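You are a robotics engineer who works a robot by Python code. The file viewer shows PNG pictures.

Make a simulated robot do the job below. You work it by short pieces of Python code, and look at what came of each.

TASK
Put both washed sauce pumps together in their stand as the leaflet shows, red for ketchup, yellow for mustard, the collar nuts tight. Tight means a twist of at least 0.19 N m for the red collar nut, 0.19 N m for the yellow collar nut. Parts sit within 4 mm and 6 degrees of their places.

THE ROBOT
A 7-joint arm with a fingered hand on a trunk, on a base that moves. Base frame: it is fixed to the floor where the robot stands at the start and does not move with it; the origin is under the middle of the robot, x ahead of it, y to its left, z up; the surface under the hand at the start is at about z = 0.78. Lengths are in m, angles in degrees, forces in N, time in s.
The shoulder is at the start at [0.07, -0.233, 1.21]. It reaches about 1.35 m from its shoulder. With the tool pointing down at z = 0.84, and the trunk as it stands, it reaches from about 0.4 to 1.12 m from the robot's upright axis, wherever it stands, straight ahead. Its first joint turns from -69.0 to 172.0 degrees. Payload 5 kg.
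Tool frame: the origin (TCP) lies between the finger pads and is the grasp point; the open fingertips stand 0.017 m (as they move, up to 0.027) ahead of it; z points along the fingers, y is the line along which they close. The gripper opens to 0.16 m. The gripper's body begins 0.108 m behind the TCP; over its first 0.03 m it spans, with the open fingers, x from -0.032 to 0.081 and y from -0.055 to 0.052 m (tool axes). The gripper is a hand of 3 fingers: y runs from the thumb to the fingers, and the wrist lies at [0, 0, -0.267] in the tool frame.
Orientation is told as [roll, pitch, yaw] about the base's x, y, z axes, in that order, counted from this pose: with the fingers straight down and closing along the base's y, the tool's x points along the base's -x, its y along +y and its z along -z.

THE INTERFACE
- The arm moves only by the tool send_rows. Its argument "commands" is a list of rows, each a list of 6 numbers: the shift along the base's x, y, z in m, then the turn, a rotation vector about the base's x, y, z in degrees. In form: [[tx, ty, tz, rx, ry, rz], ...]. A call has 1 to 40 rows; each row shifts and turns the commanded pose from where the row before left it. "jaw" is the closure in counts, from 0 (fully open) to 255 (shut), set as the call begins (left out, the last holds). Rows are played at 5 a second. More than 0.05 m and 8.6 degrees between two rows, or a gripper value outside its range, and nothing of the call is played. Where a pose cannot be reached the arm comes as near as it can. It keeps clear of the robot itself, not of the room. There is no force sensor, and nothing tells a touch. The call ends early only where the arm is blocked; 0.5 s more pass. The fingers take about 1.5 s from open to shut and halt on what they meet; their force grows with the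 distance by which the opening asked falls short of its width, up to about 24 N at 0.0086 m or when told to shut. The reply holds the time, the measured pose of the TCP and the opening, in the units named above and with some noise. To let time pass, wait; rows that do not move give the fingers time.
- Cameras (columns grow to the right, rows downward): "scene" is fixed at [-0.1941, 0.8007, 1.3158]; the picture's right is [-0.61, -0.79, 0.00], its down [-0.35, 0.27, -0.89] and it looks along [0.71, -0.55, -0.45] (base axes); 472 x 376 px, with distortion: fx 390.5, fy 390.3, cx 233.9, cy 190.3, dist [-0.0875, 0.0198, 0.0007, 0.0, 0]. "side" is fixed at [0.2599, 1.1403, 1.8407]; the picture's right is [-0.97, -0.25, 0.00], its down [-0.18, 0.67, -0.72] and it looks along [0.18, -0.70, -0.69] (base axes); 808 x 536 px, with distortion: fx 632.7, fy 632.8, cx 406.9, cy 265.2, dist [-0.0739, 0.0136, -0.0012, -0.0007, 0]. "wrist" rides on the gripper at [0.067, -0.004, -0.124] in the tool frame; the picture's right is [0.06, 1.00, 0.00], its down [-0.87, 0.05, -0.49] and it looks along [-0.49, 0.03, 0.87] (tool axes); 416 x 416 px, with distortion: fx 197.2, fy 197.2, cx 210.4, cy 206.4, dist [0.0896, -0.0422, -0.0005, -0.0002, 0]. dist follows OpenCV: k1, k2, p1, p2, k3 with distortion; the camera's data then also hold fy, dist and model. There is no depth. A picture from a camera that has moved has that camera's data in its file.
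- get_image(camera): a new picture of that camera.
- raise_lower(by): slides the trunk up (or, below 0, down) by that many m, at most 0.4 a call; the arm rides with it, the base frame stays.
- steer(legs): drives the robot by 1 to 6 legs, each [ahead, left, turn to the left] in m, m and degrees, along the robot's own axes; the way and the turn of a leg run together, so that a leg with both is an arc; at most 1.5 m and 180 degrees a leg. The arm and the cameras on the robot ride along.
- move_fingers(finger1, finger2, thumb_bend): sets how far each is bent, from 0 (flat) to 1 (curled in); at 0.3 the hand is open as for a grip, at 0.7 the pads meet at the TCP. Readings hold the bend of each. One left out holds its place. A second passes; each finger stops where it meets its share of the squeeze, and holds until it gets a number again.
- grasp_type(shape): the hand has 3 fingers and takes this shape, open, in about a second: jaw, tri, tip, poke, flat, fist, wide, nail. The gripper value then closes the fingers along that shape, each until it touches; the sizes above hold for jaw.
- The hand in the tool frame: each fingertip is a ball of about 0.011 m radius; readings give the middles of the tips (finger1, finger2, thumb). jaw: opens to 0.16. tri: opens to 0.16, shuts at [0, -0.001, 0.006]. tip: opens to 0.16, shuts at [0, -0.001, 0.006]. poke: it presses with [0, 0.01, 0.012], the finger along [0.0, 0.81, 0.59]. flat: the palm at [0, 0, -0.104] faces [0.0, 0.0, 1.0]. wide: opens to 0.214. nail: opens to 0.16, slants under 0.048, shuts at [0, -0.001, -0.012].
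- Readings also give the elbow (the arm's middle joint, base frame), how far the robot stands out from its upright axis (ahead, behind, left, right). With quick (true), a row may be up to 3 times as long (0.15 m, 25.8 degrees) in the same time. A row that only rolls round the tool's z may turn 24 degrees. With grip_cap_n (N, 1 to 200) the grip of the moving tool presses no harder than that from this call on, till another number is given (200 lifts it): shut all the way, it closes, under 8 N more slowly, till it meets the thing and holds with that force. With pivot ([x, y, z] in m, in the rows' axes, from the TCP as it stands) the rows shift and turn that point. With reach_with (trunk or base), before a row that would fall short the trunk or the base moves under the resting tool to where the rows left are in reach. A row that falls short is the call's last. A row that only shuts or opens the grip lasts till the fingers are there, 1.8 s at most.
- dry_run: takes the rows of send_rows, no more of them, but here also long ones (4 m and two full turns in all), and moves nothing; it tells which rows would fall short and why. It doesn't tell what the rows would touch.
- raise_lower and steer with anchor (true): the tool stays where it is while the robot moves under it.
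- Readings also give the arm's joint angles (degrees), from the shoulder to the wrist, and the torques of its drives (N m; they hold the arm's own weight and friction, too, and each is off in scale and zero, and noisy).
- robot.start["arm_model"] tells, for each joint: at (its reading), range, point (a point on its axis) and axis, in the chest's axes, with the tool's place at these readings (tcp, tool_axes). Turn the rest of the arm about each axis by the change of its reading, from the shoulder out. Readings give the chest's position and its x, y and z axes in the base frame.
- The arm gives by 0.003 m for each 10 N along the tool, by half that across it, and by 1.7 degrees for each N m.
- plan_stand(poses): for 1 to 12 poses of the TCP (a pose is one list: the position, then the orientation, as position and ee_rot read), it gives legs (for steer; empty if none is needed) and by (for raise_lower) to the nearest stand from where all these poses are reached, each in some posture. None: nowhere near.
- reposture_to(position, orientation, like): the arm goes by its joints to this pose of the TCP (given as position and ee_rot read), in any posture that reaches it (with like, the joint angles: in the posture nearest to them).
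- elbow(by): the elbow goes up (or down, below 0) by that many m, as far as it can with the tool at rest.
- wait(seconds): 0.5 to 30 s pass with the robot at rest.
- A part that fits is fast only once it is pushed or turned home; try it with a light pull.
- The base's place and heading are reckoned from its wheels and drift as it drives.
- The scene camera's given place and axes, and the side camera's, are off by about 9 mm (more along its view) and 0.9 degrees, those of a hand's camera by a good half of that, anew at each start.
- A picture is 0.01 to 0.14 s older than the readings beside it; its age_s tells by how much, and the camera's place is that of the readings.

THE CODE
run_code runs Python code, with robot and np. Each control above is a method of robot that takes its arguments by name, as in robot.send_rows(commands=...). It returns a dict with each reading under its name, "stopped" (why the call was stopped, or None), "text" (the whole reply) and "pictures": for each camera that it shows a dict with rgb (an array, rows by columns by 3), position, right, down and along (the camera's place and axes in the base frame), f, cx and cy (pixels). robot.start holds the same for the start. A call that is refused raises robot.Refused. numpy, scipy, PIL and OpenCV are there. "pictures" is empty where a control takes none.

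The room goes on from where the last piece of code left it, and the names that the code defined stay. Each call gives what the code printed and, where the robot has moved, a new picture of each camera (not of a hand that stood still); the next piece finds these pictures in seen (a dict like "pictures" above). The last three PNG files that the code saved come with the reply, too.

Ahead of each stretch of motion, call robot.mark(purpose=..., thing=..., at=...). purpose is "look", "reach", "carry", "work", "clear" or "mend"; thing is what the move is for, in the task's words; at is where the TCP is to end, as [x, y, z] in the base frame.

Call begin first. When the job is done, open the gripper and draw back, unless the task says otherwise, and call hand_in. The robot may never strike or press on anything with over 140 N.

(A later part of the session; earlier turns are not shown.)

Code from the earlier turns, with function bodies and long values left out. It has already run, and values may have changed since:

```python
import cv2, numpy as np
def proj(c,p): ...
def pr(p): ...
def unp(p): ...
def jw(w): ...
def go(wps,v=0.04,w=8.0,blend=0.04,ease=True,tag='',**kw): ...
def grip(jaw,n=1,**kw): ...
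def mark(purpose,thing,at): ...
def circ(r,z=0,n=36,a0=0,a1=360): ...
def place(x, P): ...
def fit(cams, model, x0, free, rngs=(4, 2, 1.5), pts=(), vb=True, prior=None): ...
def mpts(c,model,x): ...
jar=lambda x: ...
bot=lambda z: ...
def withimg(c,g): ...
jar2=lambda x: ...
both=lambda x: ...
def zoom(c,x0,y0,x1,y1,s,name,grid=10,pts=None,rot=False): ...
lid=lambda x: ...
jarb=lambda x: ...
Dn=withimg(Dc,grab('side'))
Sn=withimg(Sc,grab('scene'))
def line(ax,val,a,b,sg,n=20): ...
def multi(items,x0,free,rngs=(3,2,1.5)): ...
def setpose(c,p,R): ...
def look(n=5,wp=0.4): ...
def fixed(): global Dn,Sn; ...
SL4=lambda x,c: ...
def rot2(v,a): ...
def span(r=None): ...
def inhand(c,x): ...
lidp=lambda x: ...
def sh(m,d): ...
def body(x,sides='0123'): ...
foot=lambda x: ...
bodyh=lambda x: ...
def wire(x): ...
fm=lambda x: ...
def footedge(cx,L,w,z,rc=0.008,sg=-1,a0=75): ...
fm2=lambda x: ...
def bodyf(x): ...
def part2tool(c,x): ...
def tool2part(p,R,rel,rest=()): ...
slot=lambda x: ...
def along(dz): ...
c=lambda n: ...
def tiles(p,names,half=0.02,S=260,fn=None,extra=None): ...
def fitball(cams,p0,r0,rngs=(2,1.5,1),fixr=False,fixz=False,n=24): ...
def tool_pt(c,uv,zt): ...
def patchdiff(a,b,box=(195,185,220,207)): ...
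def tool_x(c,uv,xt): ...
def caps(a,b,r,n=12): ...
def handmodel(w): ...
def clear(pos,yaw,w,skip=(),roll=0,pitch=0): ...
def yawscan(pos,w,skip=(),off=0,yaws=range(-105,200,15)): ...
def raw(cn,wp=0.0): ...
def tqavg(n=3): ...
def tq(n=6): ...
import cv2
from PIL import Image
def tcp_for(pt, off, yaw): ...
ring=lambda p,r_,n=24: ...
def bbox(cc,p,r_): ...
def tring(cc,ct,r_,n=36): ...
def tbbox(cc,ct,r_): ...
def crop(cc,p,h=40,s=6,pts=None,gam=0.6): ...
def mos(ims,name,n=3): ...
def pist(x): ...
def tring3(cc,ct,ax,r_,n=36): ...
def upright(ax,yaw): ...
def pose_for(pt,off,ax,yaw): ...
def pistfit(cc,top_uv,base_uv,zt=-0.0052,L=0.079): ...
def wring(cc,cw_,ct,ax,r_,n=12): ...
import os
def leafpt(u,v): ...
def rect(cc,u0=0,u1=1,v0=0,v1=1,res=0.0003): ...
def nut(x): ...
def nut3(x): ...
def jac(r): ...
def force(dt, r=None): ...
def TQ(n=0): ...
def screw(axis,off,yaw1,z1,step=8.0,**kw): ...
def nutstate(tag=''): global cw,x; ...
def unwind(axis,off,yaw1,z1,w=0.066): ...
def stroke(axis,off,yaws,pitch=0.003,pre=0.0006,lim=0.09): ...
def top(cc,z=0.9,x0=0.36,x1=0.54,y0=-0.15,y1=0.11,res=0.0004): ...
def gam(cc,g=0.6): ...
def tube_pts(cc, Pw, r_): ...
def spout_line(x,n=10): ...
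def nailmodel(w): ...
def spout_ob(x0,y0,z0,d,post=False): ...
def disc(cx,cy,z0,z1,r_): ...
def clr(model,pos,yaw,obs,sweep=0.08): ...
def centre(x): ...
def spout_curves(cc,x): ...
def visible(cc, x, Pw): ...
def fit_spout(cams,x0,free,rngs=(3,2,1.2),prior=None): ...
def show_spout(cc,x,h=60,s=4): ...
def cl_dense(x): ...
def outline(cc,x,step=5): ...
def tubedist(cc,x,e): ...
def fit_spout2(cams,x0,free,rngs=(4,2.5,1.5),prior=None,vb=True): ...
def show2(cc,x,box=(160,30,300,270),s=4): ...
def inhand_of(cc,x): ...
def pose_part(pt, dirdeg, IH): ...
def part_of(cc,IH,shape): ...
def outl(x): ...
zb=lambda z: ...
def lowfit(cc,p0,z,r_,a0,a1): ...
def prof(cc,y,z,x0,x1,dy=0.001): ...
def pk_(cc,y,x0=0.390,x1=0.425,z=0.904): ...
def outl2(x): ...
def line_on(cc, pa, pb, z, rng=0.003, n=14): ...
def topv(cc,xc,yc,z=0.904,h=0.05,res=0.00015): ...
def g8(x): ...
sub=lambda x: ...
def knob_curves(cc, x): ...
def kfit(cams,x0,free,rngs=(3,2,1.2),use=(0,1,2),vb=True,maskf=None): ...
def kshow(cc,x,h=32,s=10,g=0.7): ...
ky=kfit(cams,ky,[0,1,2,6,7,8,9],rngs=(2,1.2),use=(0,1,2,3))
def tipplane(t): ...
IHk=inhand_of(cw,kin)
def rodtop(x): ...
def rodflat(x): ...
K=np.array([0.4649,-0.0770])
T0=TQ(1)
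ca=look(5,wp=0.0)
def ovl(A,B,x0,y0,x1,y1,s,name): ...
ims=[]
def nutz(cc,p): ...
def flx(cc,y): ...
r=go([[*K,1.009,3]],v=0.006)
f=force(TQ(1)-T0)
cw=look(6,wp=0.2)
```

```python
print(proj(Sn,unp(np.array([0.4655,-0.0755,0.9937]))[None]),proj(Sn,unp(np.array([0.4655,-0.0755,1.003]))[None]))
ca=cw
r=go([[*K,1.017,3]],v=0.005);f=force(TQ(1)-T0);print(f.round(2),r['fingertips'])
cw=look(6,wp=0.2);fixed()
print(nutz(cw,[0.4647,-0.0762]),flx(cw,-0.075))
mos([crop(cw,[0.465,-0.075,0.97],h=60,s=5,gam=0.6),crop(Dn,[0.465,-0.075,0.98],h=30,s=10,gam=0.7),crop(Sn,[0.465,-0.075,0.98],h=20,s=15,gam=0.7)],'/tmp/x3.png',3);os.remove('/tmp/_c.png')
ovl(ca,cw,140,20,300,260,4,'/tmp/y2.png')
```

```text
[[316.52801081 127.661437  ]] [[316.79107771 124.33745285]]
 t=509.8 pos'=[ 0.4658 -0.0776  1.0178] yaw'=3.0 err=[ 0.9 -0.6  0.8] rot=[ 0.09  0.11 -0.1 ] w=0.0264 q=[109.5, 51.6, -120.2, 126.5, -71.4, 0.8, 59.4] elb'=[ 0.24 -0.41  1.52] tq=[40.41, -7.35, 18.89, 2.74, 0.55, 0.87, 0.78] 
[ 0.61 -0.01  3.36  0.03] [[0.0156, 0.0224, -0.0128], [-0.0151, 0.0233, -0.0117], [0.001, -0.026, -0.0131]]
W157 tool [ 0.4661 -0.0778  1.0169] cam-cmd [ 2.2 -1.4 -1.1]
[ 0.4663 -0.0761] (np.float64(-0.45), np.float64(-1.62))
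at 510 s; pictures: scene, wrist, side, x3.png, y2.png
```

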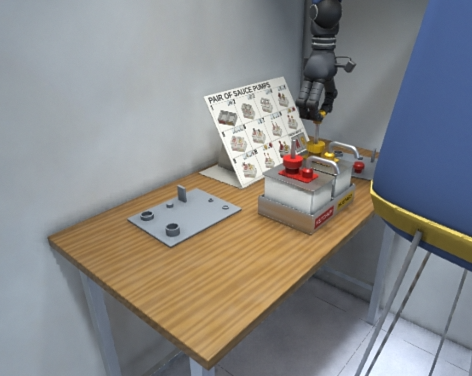

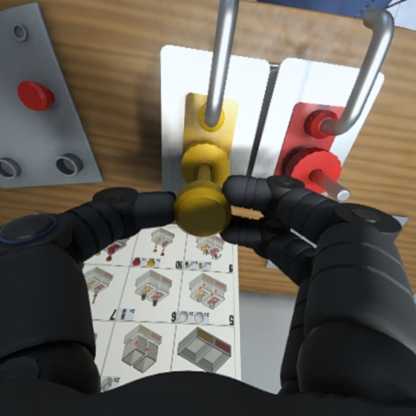

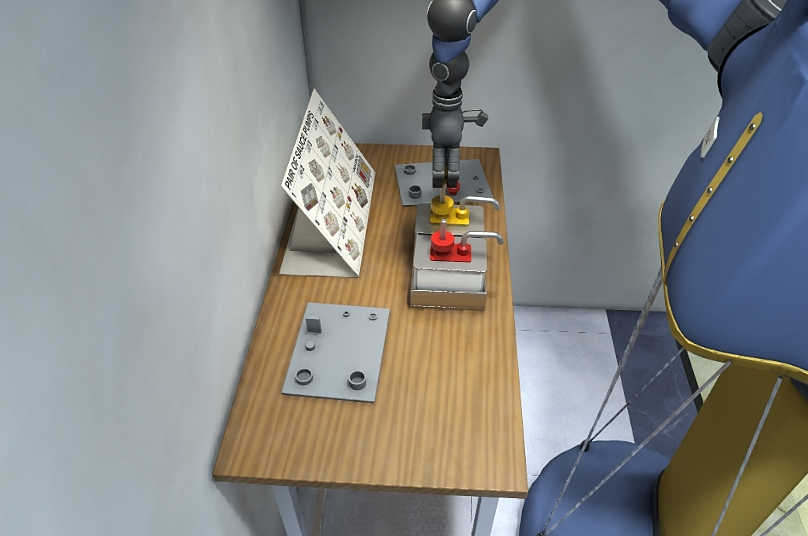

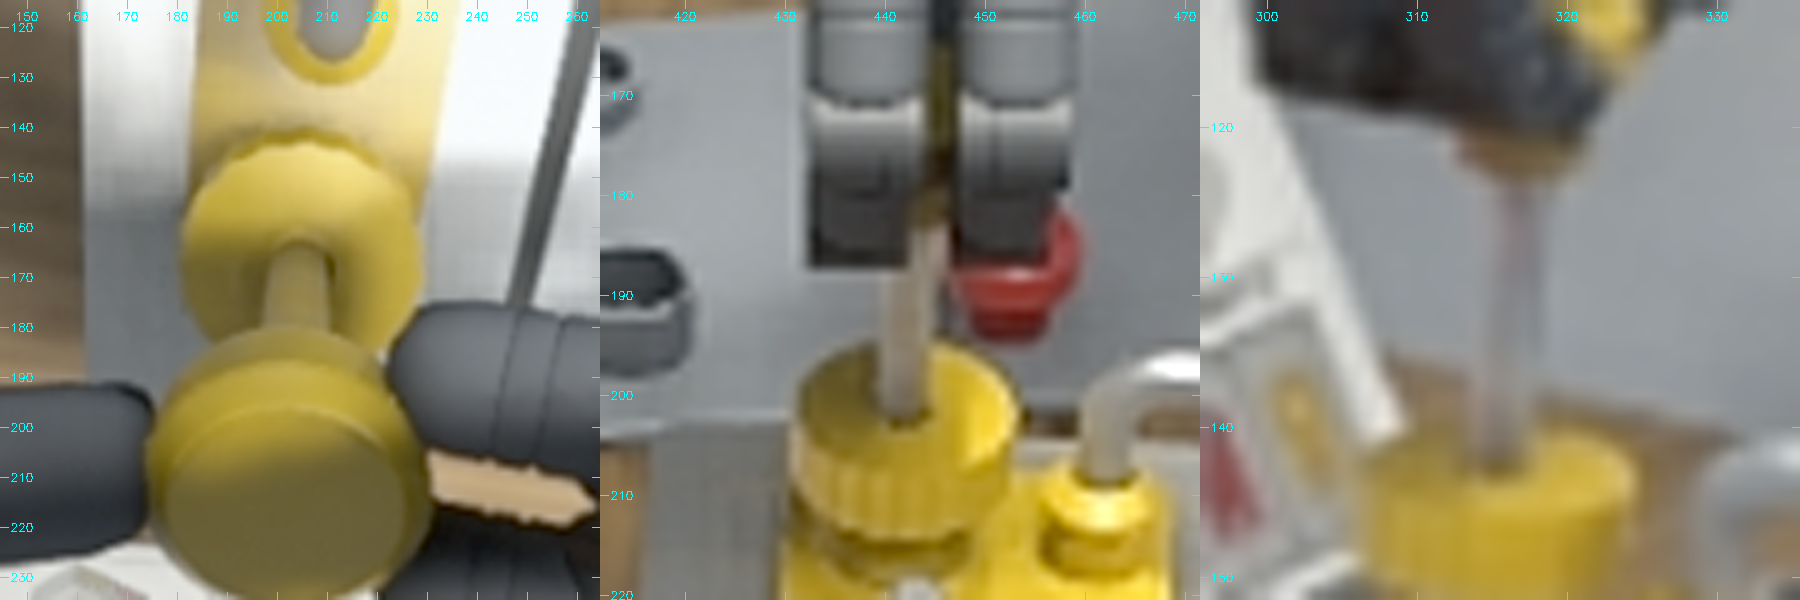

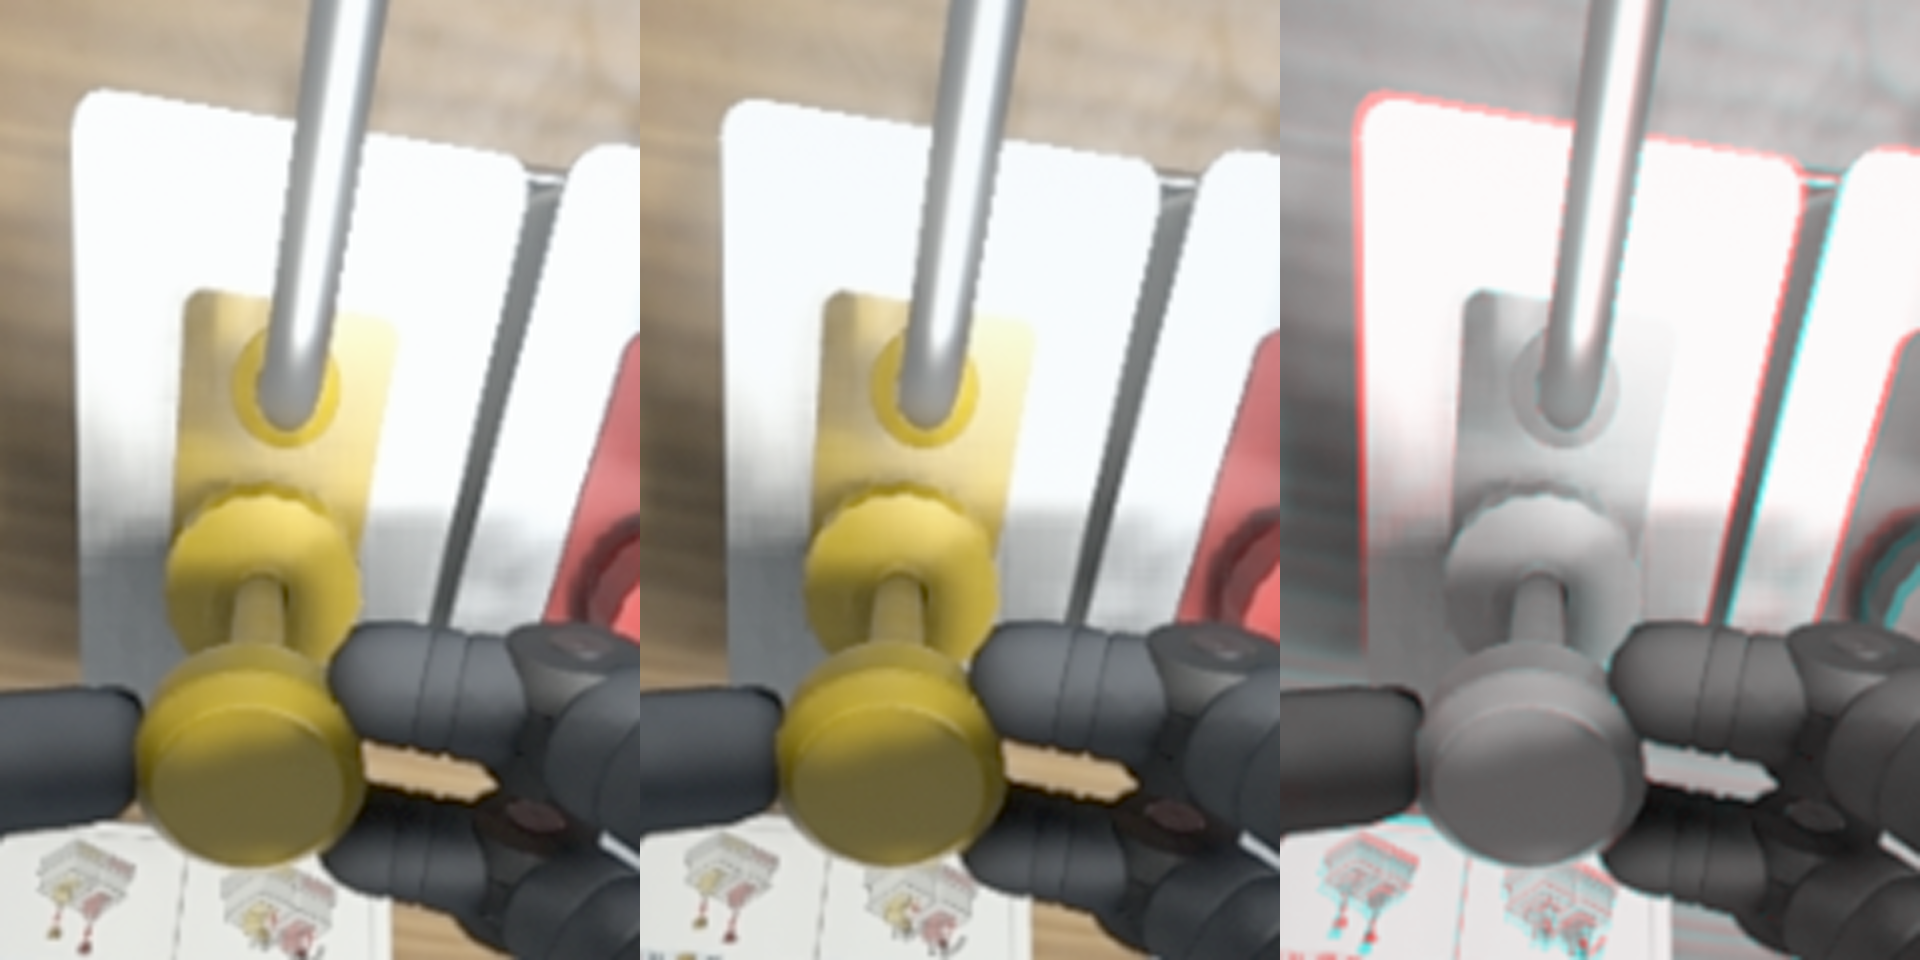

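```python
r=go([[*K,0.9885,3]],v=0.006);f=force(TQ(1)-T0);print(f.round(2),r['fingertips'])
cw=look(6,wp=0.2);fixed()
print(nutz(cw,[0.4647,-0.0762]),flx(cw,-0.075))
k0=part_of(cw,IHk,ky);kd=kfit([cw],k0,[0,1,2,4,5],rngs=(3,2,1.2,1.2),use=(0,1,2,3))
ovl(c('W153'),cw,140,20,300,260,4,'/tmp/y3.png')
```

```text
t=512.0 pos'=[ 0.4649 -0.0766  0.9914] yaw'=3.0 err=[-0.   0.4  2.9] rot=[ 0.09  0.11 -0.1 ] w=0.0266 q=[106.8, 51.4, -120.6, 125.8, -70.1, -1.8, 58.9] elb'=[ 0.25 -0.41  1.5 ] tq=[37.01, -5.97, 16.05, 3.69, 0.16, 1.17, 0.8] 
[-0.86 -0.5  -2.17  0.03] [[0.0156, 0.0224, -0.0128], [-0.0151, 0.0233, -0.0117], [0.0003, -0.0259, -0.0145]]
W158 tool [ 0.4651 -0.0772  0.9899] cam-cmd [ 0.4 -1.   0.6]
[ 0.4658 -0.0755] (np.float64(-0.53), np.float64(-1.51))
knob [ 0.4654 -0.0756  1.0135  0.0049  0.8665  2.9353  0.0155  0.0189  0.0038  0.0149  0.01    0.0299] med 0.19 60
at 512 s; pictures: scene, wrist, side, y3.png
```

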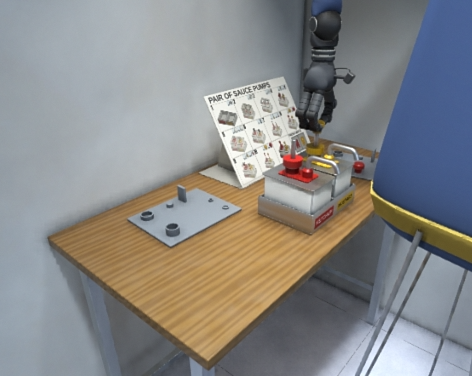

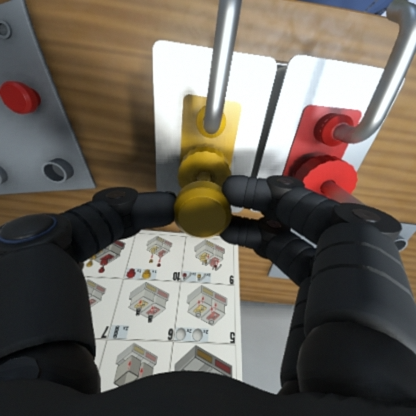

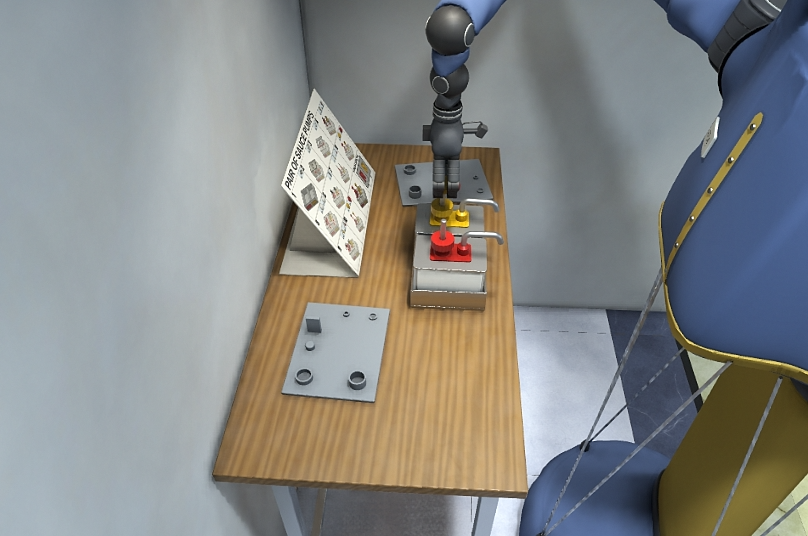

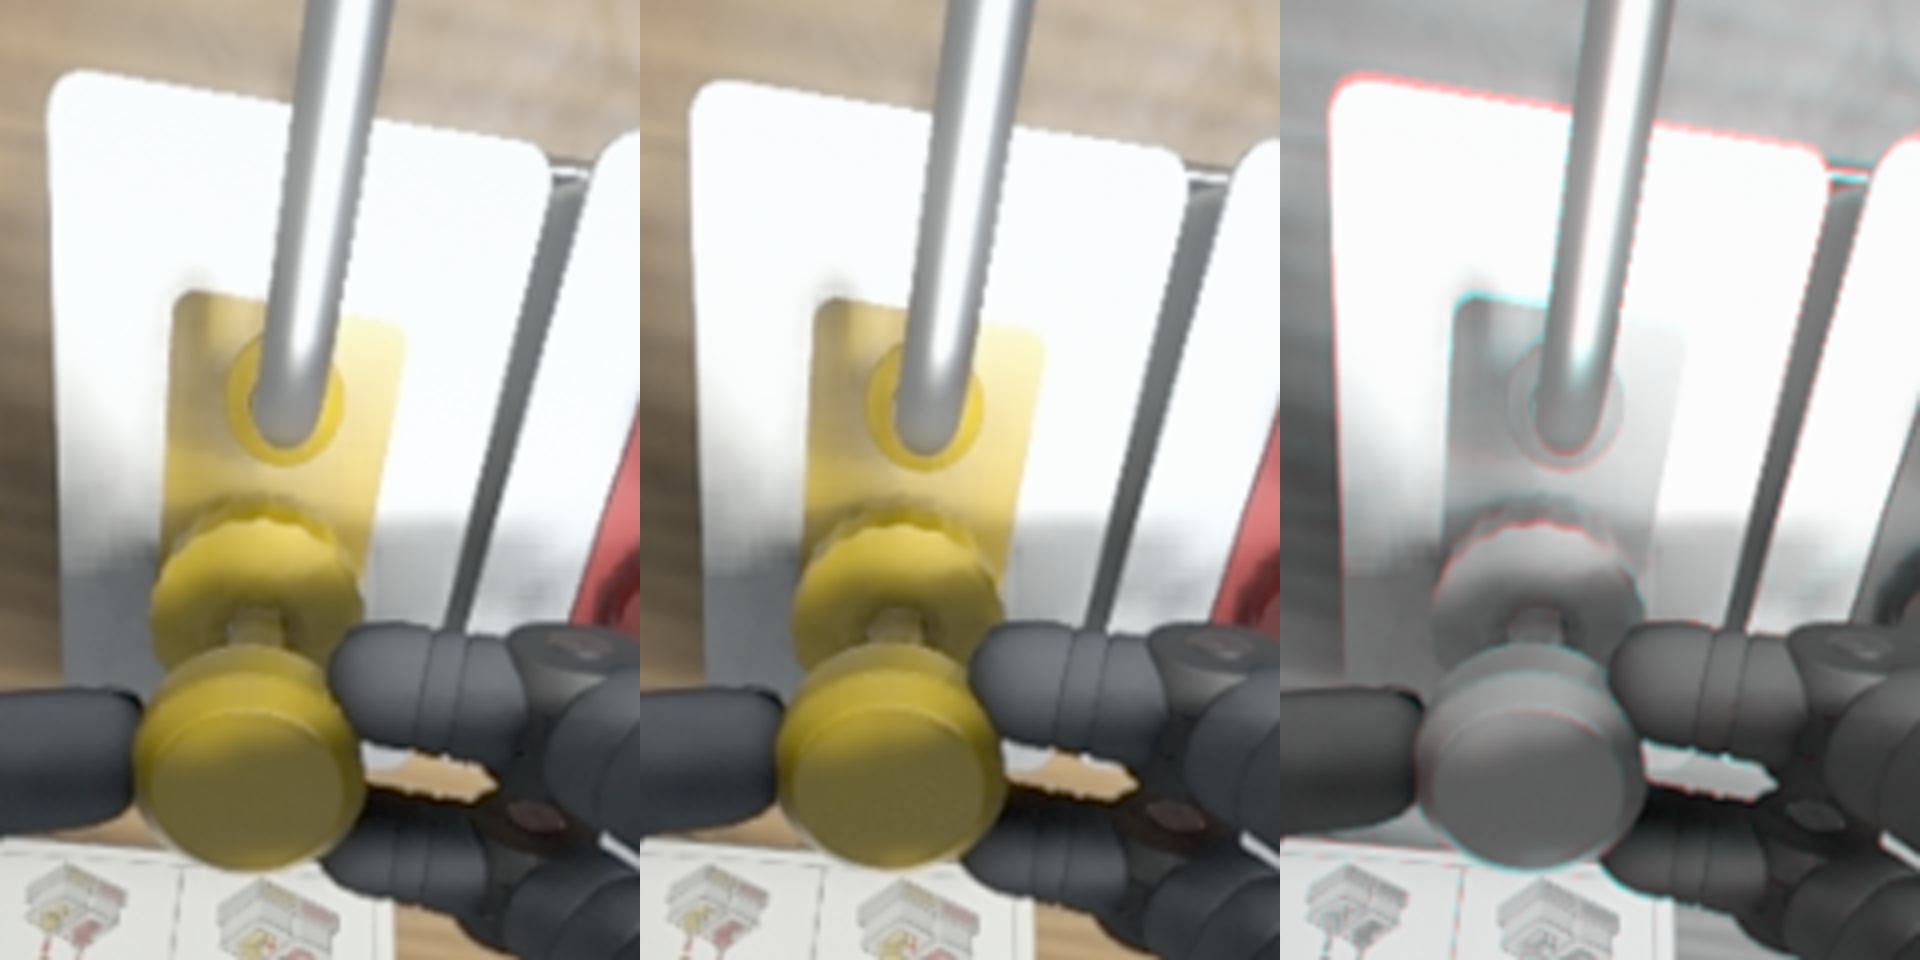

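```python
mark('clear','yellow knob',[*K,1.05])
grip(jw(0.043),1)
G=tcp_for([0.4348,-0.3214,0.85],[0,0.0017,0],3);print(G)
mark('reach','red knob',[G[0],G[1],0.7985])
go([[*K,1.06,3],[G[0]+0.002,G[1]+0.02,1.0,3],[*G,3]],v=0.04,blend=0.035)
cw=look(5)
k1=kfit([cw],np.r_[0.4348,-0.3214,ky[2:]],[0,1],use=(0,1,2,3))
mos([kshow(cw,k1,h=40,s=10)],'/tmp/t2.png',1);os.remove('/tmp/_c.png')
```

```text
grip t=513.6 pos'=[ 0.4657 -0.0763  0.9898] yaw'=3.0 err=[0.8 0.7 1.3] rot=[ 0.09  0.11 -0.1 ] w=0.0464 q=[106.7, 51.4, -120.7, 125.7, -70.0, -1.9, 58.8] elb'=[ 0.24 -0.41  1.5 ] tq=[38.14, -6.82, 16.92, 3.37, 0.48, 0.88, 0.74] 
   tips [[0.0148, 0.0319, -0.012], [-0.015, 0.032, -0.0126], [-0.0006, -0.0338, -0.0138]] [0.64, 0.63, 0.5]
[ 0.43488897 -0.32309767  0.85      ]
 t=516.6 pos'=[ 0.4364 -0.3235  0.8504] yaw'=3.0 err=[ 1.5 -0.5  0.4] rot=[ 0.09  0.2  -0.1 ] w=0.0421 q=[95.6, 69.4, -122.7, 107.6, -63.2, -6.5, 23.6] elb'=[ 0.09 -0.48  1.41] tq=[30.79, -2.46, 16.94, 4.66, 0.43, 0.91, 0.78] 
W159 tool [ 0.4358 -0.3233  0.85  ] cam-cmd [ 1.4 -0.1 -0.3]
knob [ 0.4355 -0.3232  0.8199  0.      0.      0.      0.0155  0.0189  0.0038  0.0149  0.01    0.0299] med 0.35 68
at 517 s; pictures: scene, wrist, side, t2.png
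```

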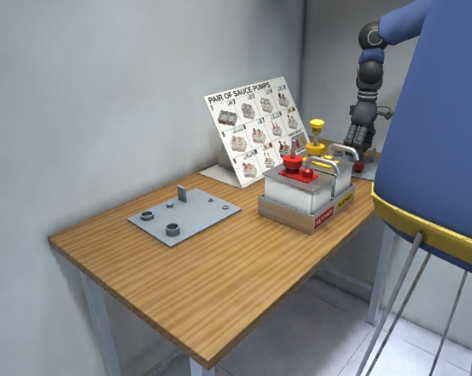

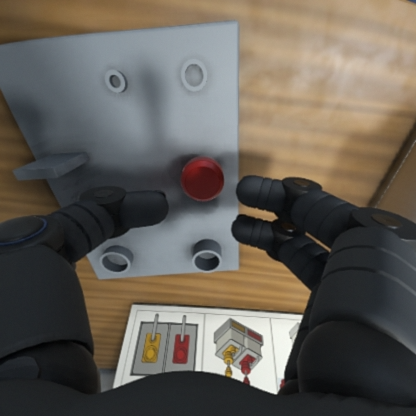

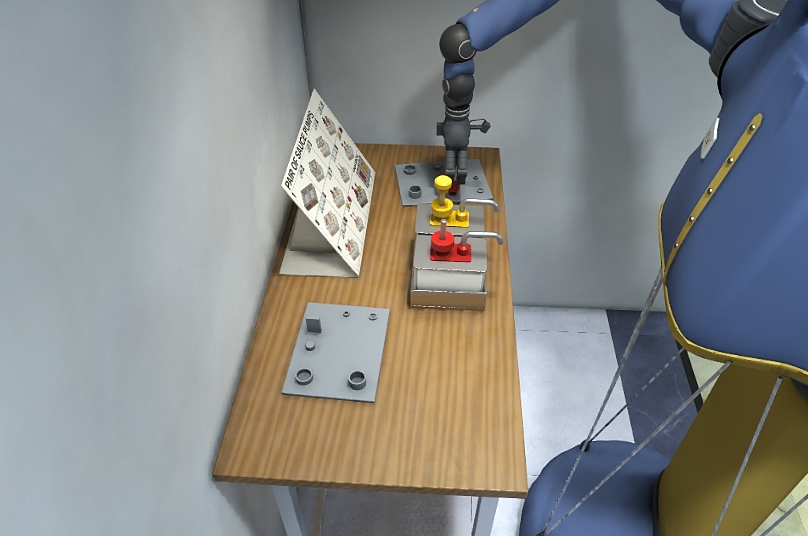

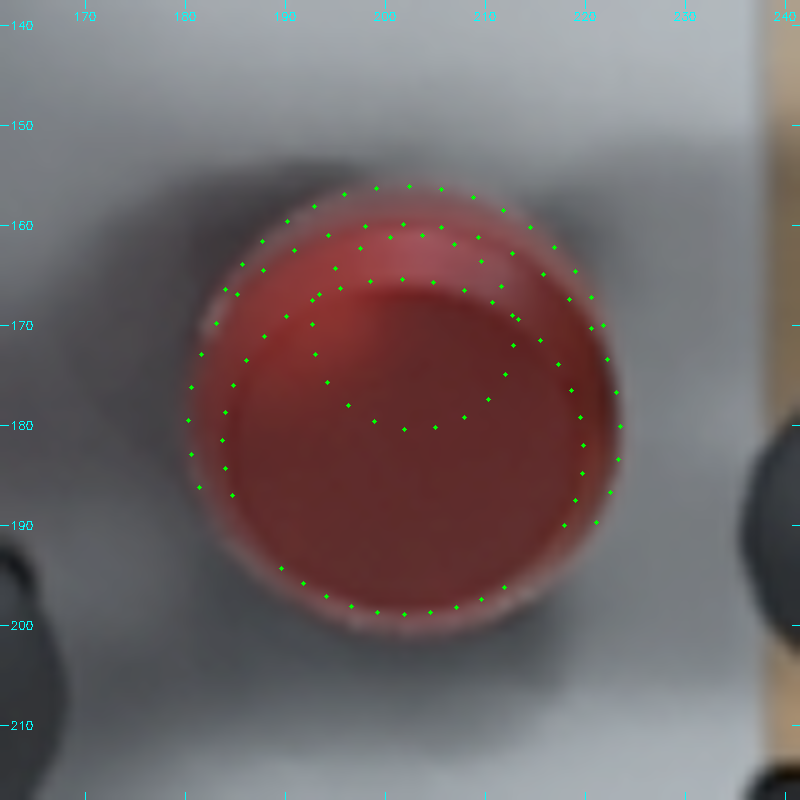

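```python
G=tcp_for([0.4352,-0.3228,0.7985],[0,0.0017,0],3)
r=go([[*G,3]],v=0.02);print(r['fingertips'])
cw=look(6);ref=cw
k1=kfit([cw],k1,[0,1],use=(0,1,2,3));k2=kfit([cw],k1,[0,1,2,4,5],rngs=(2,1.2,1.2),use=(0,1,2,3))
p,R=cw['tool'];print('top in tool',(R.T@(unp(k1[:3])-p)).round(4))
mos([kshow(cw,k1,h=50,s=8)],'/tmp/t3.png',1);os.remove('/tmp/_c.png')
```

```text
t=518.0 pos'=[ 0.4358 -0.3227  0.7986] yaw'=3.0 err=[0.5 1.8 0.1] rot=[ 0.09  0.11 -0.1 ] w=0.0421 q=[90.4, 67.7, -122.9, 104.5, -58.3, -8.0, 22.1] elb'=[ 0.11 -0.47  1.39] tq=[32.34, 0.59, 16.68, 5.17, 0.53, 0.88, 0.75] 
[[0.0148, 0.0319, -0.012], [-0.015, 0.032, -0.0126], [-0.0004, -0.033, -0.0129]]
W160 tool [ 0.436  -0.324   0.7985] cam-cmd [ 1.8 -0.2 -0.1]
knob [ 0.4357 -0.3227  0.8199  0.      0.      0.      0.0155  0.0189  0.0038  0.0149  0.01    0.0299] med 0.54 65
knob [ 0.4353 -0.3229  0.8212  0.      0.7934  3.5657  0.0155  0.0189  0.0038  0.0149  0.01    0.0299] med 0.14 62
top in tool [ 0.0003  0.0014 -0.0214]
at 518 s; pictures: scene, wrist, side, t3.png
```

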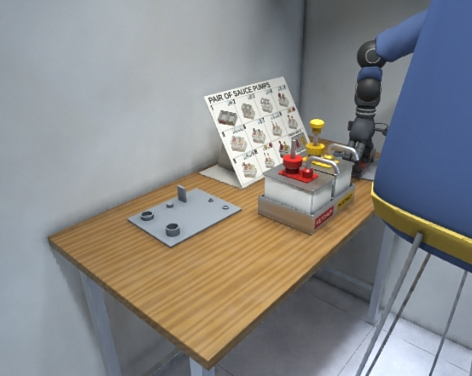

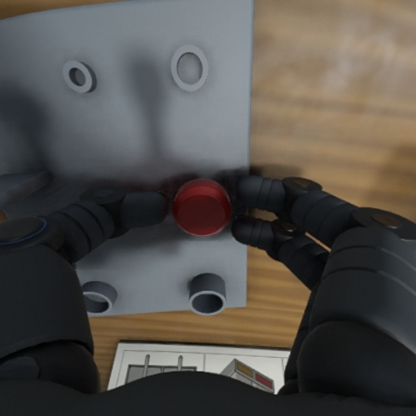

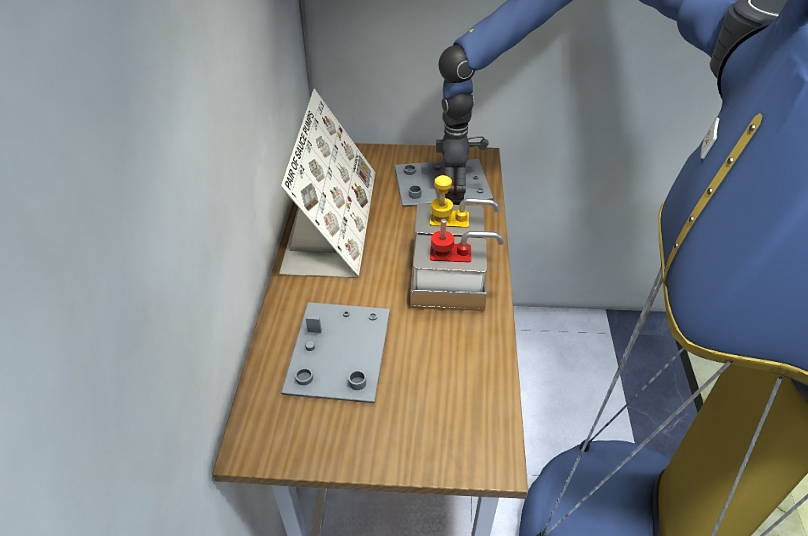

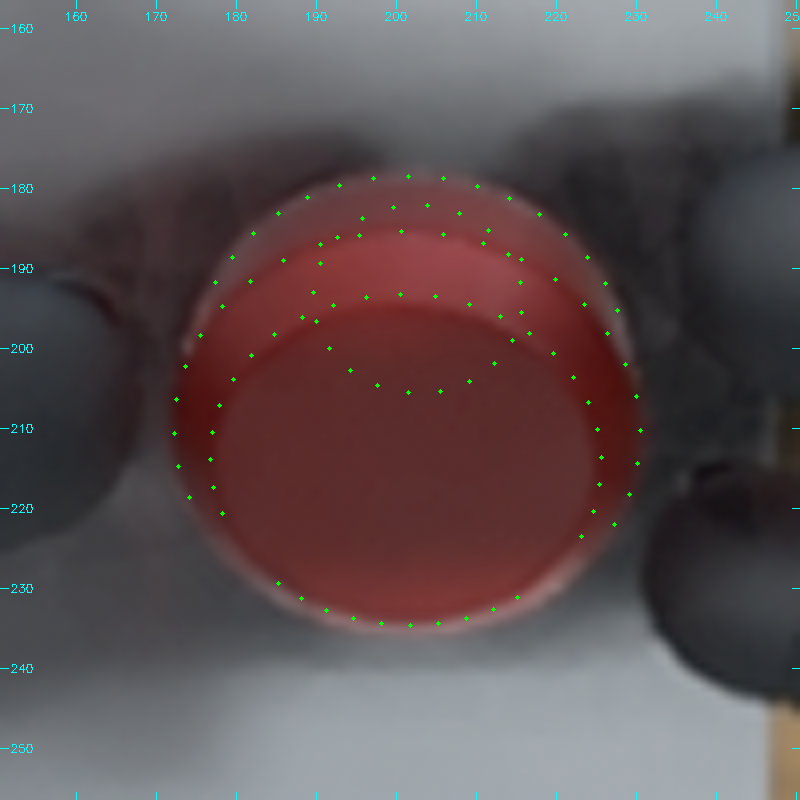

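```python
grip(255,1,grip_cap_n=14)
mark('carry','red knob',[0.4615,0.039,1.0])
r=go([[G[0],G[1],0.825,3]],v=0.008);print(r['fingertips'],tipplane(r['fingertips']))
cw=look(6)
k0=k2.copy();k0[2]+=pr(cw['tool'][0])[2]-pr(ref['tool'][0])[2]
kb=kfit([cw],k0,[0,1,2,4,5],rngs=(3,2,1.2,1.2),use=(0,1,2,3))
print(inhand_of(cw,kb)[0],inhand_of(ref,k2)[0])
ok=r['grip_width']>0.02 and abs(kb[4]-k2[4])<4.5 and abs(kb[5]-k2[5])<4.5
kin=kb.copy();kin[4]-=k2[4];kin[5]-=k2[5];IHk=inhand_of(cw,kin)
ims=[kshow(cw,kb,h=50,s=8)]
if ok:
    H=tcp_for([0.4617,0.0398,1.05],[0,0.0014,0],3)
    go([[G[0],G[1]+0.005,1.0,3],[0.45,-0.22,1.068,3],[H[0],H[1]-0.02,1.062,3],[*H,3]],v=0.04,blend=0.05)
    cw=look(6)
    ro=fit([cw],rodflat,[0.4617,0.0398,0.9937,0,0,0,0.0047],[0,1],rngs=(3,1.5,1))
    no=fit([cw],lambda x:[(*circ(0.0245,0,40),'c',0)],[0.4625,0.04,0.945,0,0,0],[0,1],rngs=(2.5,1.5,1))
    k0=part_of(cw,IHk,ky);kc=kfit([cw],k0,[0,1],rngs=(2,1.2),use=(0,1,2,3));kd=kfit([cw],k0,[0,1,2,4,5],rngs=(2,1.2,1.2),use=(0,1,2,3))
    print('bottom',pr(place(kc,np.array([[0,0,-0.03]]))[0][0]).round(4),pr(place(kd,np.array([[0,0,-0.03]]))[0][0]).round(4))
    ims.append(crop(cw,ro[:3],h=20,s=20,gam=0.7,pts=proj(cw,place(ro,circ(0.0047,0,20)[0])[0])))
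mos(ims,'/tmp/u2.png',2);os.remove('/tmp/_c.png')
```

```text
grip t=519.1 pos'=[ 0.4357 -0.3228  0.7985] yaw'=3.0 err=[0.4 1.7 0. ] rot=[ 0.09  0.11 -0.1 ] w=0.0303 q=[90.3, 67.7, -122.9, 104.5, -58.2, -8.0, 22.1] elb'=[ 0.11 -0.47  1.39] tq=[31.74, 0.7, 16.68, 4.79, 0.46, 0.89, 0.81] 
   tips [[0.0148, 0.0243, -0.012], [-0.0153, 0.0237, -0.0119], [-0.0009, -0.0276, -0.0142]] [0.68, 0.68, 0.52]
 t=520.7 pos'=[ 0.436  -0.3254  0.8255] yaw'=3.0 err=[ 0.7 -0.9  0.5] rot=[ 0.09  0.11 -0.1 ] w=0.0276 q=[92.2, 69.0, -121.7, 106.1, -61.2, -7.5, 22.6] elb'=[ 0.1  -0.48  1.4 ] tq=[31.71, -1.36, 17.11, 4.71, 0.37, 0.99, 0.85] 
[[0.0148, 0.0243, -0.0121], [-0.0152, 0.0227, -0.0113], [-0.0004, -0.0264, -0.0126]] [ 1.6 -1. ]
W161 tool [ 0.4358 -0.3247  0.8249] cam-cmd [ 1.   0.2 -0.8]
knob [ 0.4345 -0.3229  0.8491  0.      1.0435  1.9605  0.0155  0.0189  0.0038  0.0149  0.01    0.0299] med 0.19 57
[ 0.00117756  0.00187677 -0.02421169] [ 0.00067474  0.00113548 -0.02271421]
 t=524.4 pos'=[0.4629 0.0378 1.0489] yaw'=3.0 err=[ 1.1 -0.6 -1.1] rot=[-0.01  0.1  -0.1 ] w=0.0274 q=[109.7, 40.4, -115.1, 130.3, -71.6, 3.5, 74.8] elb'=[ 0.32 -0.34  1.55] tq=[39.97, -4.71, 16.93, 1.68, 0.48, 1.02, 0.72] 
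W162 tool [0.4627 0.0375 1.0492] cam-cmd [ 1.9 -2.3 -1.5]
fit [0.4631 0.0399 0.9937 0.     0.     0.     0.0047] med 0.19 n 12 in 11
fit [0.4629 0.0411 0.945  0.     0.     0.    ] med 0.24 n 35 in 34
knob [ 0.4616  0.0396  1.0734 -0.0262  0.1749 -1.5991  0.0155  0.0189  0.0038  0.0149  0.01    0.0299] med 0.18 44
knob [ 0.4628  0.0393  1.071  -0.0262  3.363   0.719   0.0155  0.0189  0.0038  0.0149  0.01    0.0299] med 0.25 61
bottom [0.4625 0.0397 1.0434] [0.4624 0.0411 1.0411]
at 524 s; pictures: scene, wrist, side, u2.png
```

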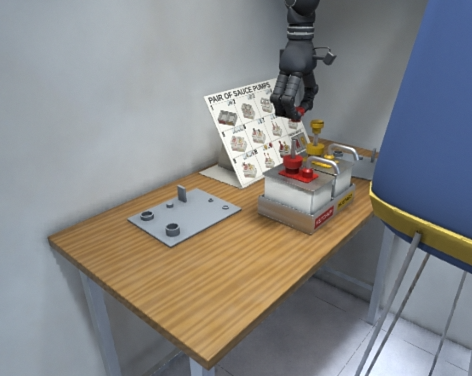

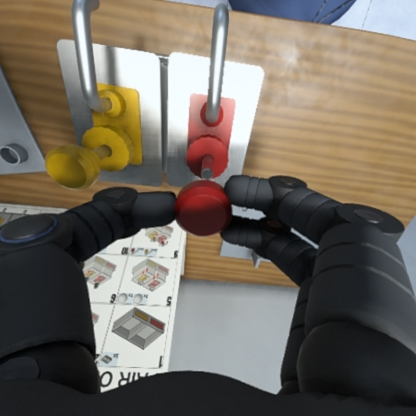

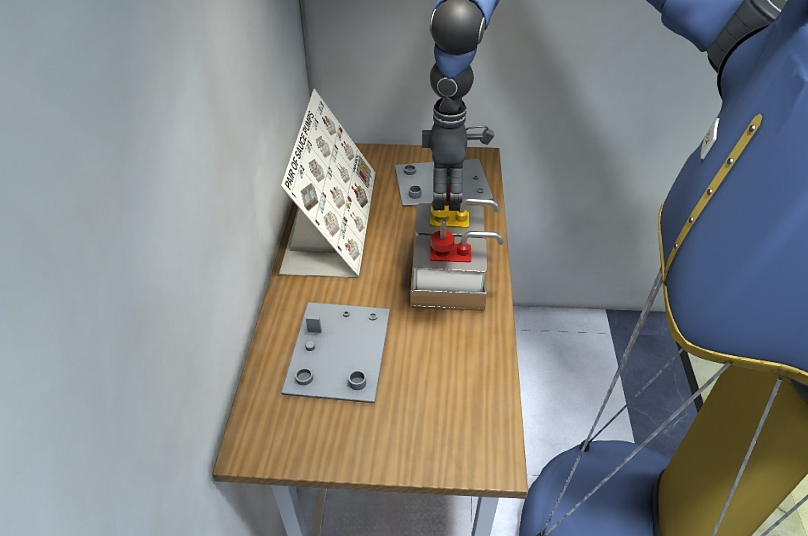

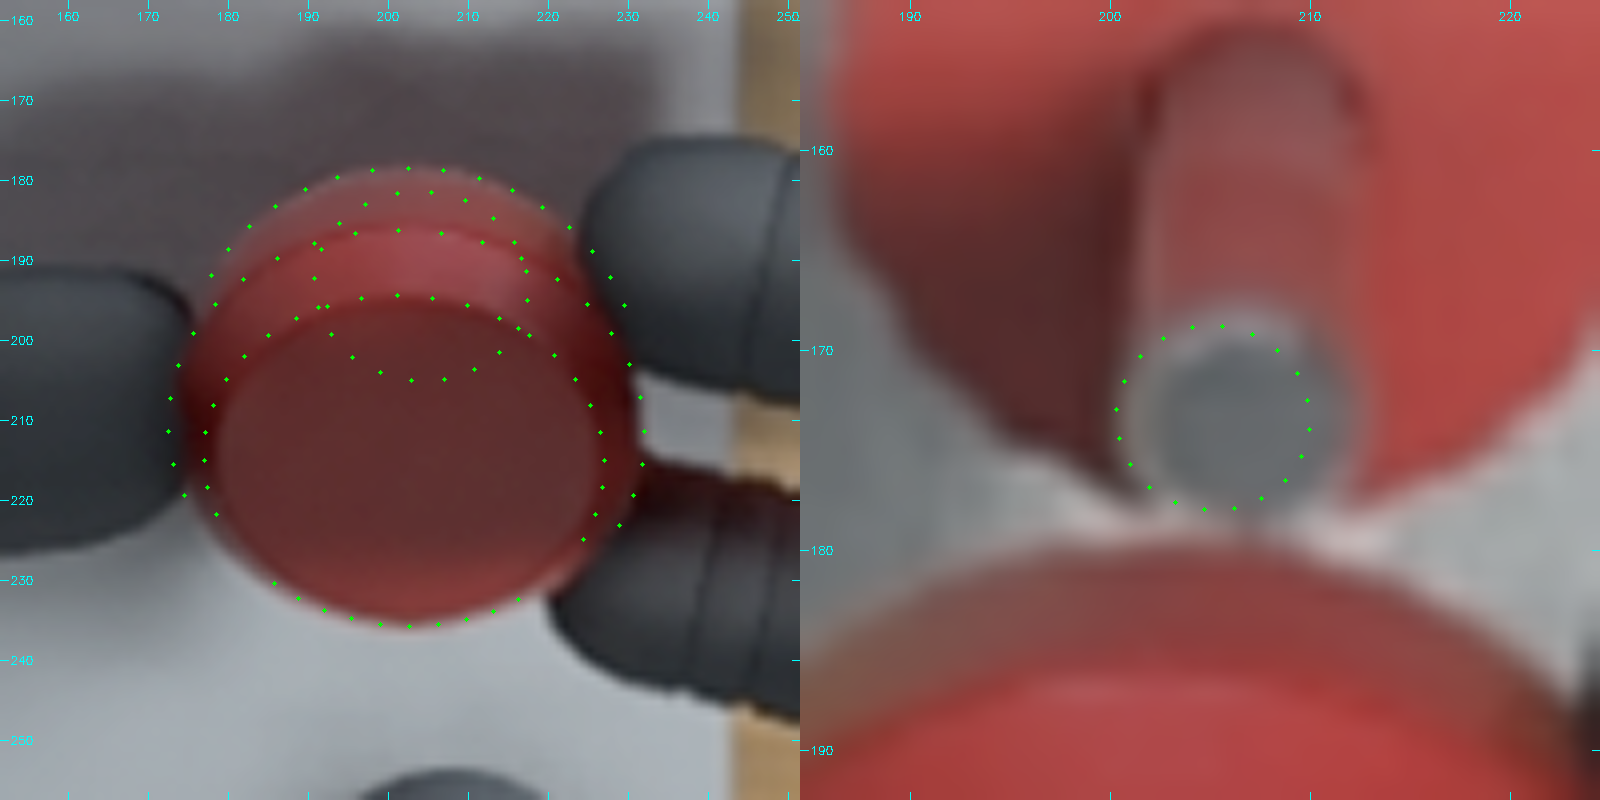

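```python
K=np.array([0.4632,0.0389])
r=go([[*K,1.025,3],[*K,1.006,3]],v=0.015,blend=0.01);T0=TQ(1)
mark('work','red knob',[*K,0.989])
r=go([[*K,0.994,3]],v=0.004,grip_cap_n=24);f=force(TQ()-T0);print(f.round(2),r['fingertips'])
if f[2]>-4:
    r=go([[*K,0.9825,3]],v=0.005);f=force(TQ(1)-T0);print(f.round(2),r['fingertips'])
cw=look(6,wp=0.05);ca=cw
k0=part_of(cw,IHk,ky);kd=kfit([cw],k0,[0,1,2,4,5],rngs=(3,2,1.2,1.2),use=(0,1,2,3));print(inhand_of(cw,kd)[0])
fixed()
mos([kshow(cw,kd,h=60,s=5),crop(Dn,[0.463,0.04,0.98],h=30,s=10,gam=0.7),crop(Sn,[0.463,0.04,0.98],h=30,s=10,gam=0.7)],'/tmp/x4.png',3);os.remove('/tmp/_c.png')
```

```text
t=525.8 pos'=[0.4623 0.0381 1.0058] yaw'=3.0 err=[-0.9 -0.8 -0.2] rot=[ 0.09  0.2  -0.1 ] w=0.0274 q=[106.0, 39.7, -116.9, 129.0, -69.8, -0.7, 73.8] elb'=[ 0.33 -0.34  1.52] tq=[41.84, -3.17, 16.62, 3.41, 0.51, 0.87, 0.83] 
 t=527.6 pos'=[0.4627 0.0382 0.9939] yaw'=3.0 err=[-0.5 -0.7 -0.1] rot=[ 0.09  0.11 -0.1 ] w=0.0272 q=[104.9, 39.6, -117.2, 128.6, -69.4, -2.0, 73.5] elb'=[ 0.34 -0.34  1.51] tq=[41.5, -3.72, 16.84, 4.09, 0.42, 0.88, 0.84] 
[-0.28 -0.04  0.77 -0.04] [[0.0148, 0.0243, -0.0121], [-0.0152, 0.0227, -0.0113], [-0.0004, -0.0264, -0.0126]]
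 t=528.7 pos'=[0.4642 0.0382 0.9892] yaw'=3.0 err=[ 1.  -0.7  6.7] rot=[ 0.1   0.01 -0.1 ] w=0.0286 q=[104.2, 39.6, -117.2, 128.1, -69.2, -2.5, 73.1] elb'=[ 0.34 -0.33  1.51] tq=[32.9, -2.93, 10.3, 3.56, 0.34, 0.74, 0.75] 
[  0.32  -0.58 -16.84   0.01] [[0.0141, 0.0226, -0.0136], [-0.0149, 0.0222, -0.013], [0.0001, -0.0264, -0.0139]]
W163 tool [0.4648 0.0384 0.988 ] cam-cmd [ 2.4 -0.4  4.9]
knob [ 0.4642  0.0402  1.0135 -0.0632  3.1085  3.4557  0.0155  0.0189  0.0038  0.0149  0.01    0.0299] med 0.28 61
[ 0.00052109  0.00186779 -0.0254601 ]
at 529 s; pictures: scene, wrist, side, x4.png
```

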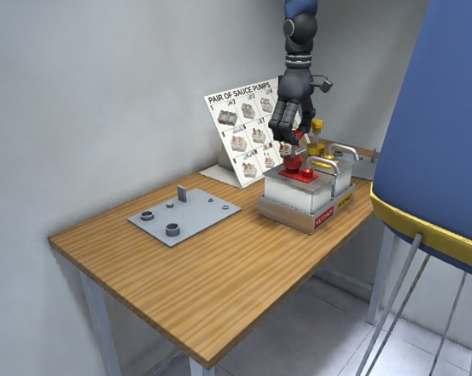

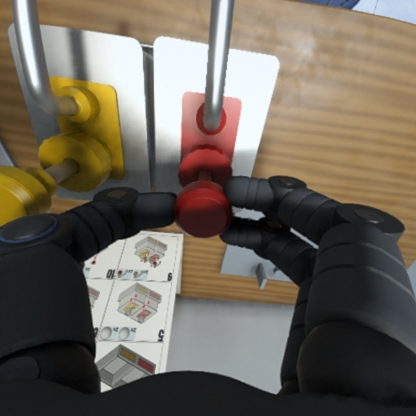

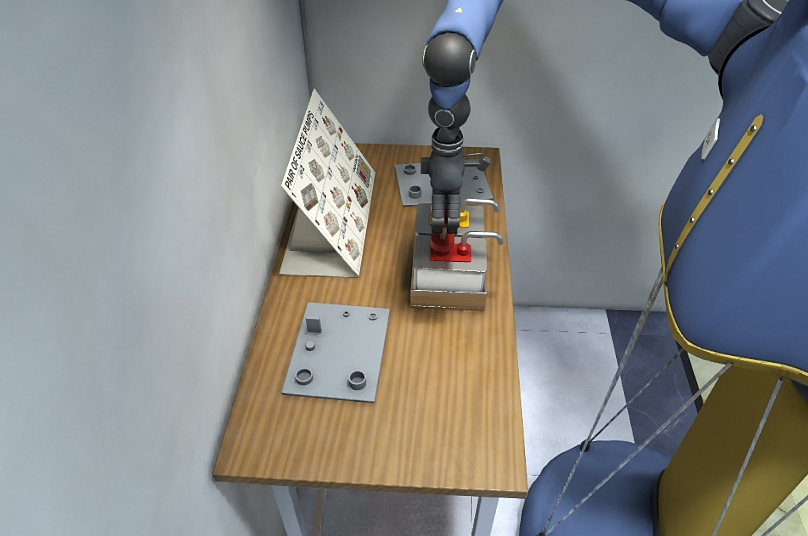

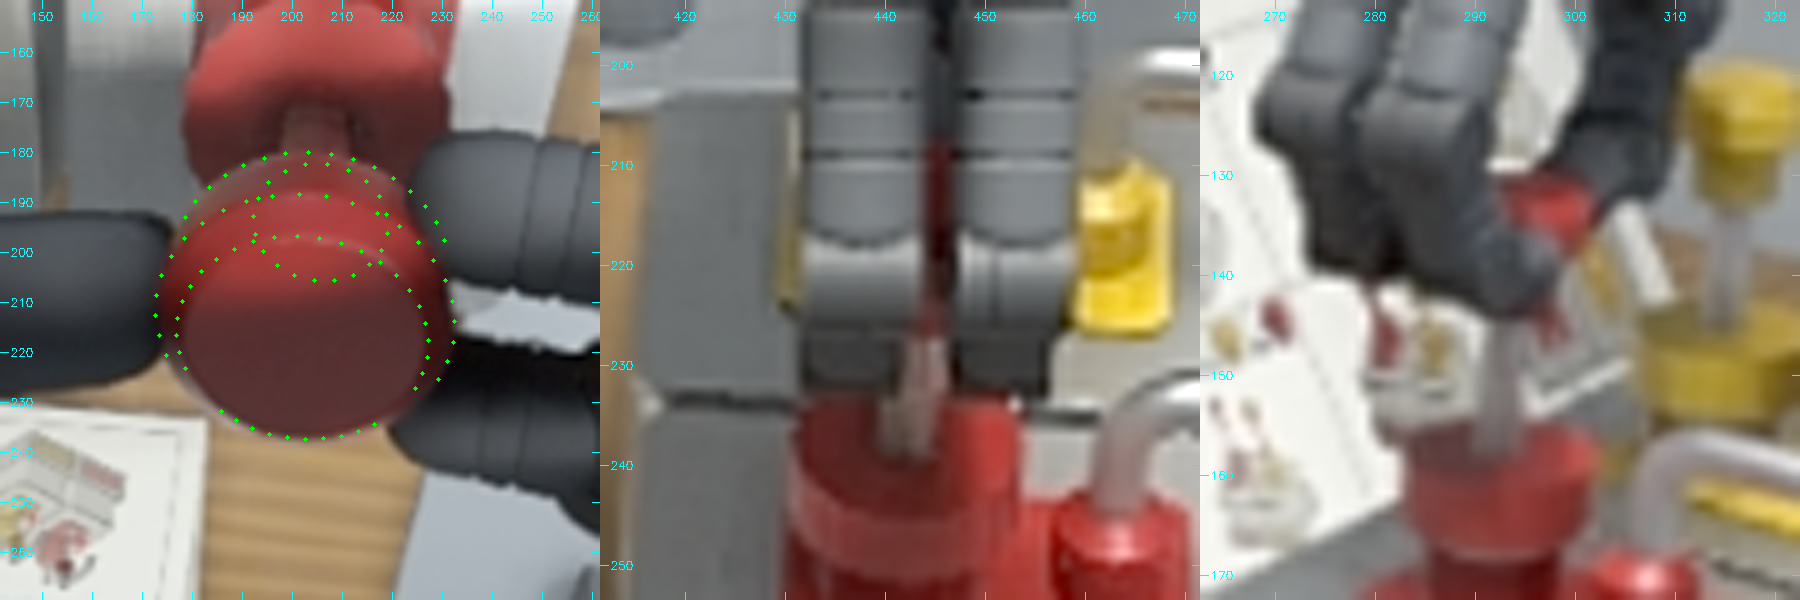

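```python
r=go([[*K,1.0145,3]],v=0.007);f=force(TQ(1)-T0);print(f.round(2),r['fingertips'])
cw=look(6,wp=0.2);S0=Sn;fixed()
print(nutz(ca,[0.463,0.041]),nutz(cw,[0.463,0.041]))
mos([crop(cw,[0.463,0.04,0.97],h=60,s=5,gam=0.6),crop(S0,[0.463,0.04,0.97],h=30,s=10,gam=0.7),crop(Sn,[0.463,0.04,0.97],h=30,s=10,gam=0.7)],'/tmp/x5.png',3);os.remove('/tmp/_c.png')
```

```text
t=531.0 pos'=[0.4639 0.0389 1.0133] yaw'=3.0 err=[ 0.7  0.  -1.2] rot=[-0.01  0.1  -0.1 ] w=0.0269 q=[106.4, 39.8, -116.3, 129.2, -70.3, -0.2, 74.1] elb'=[ 0.33 -0.34  1.52] tq=[43.72, -3.75, 18.49, 2.38, 0.47, 0.95, 0.87] 
[-0.02  0.19  4.52 -0.05] [[0.0148, 0.0245, -0.0126], [-0.0162, 0.0228, -0.0109], [-0.0003, -0.0254, -0.0129]]
W164 tool [0.4641 0.0387 1.0134] cam-cmd [ 1.6 -0.5 -1.6]
[0.463  0.0409] [0.463  0.0413]
at 532 s; pictures: scene, wrist, side, x5.png
```

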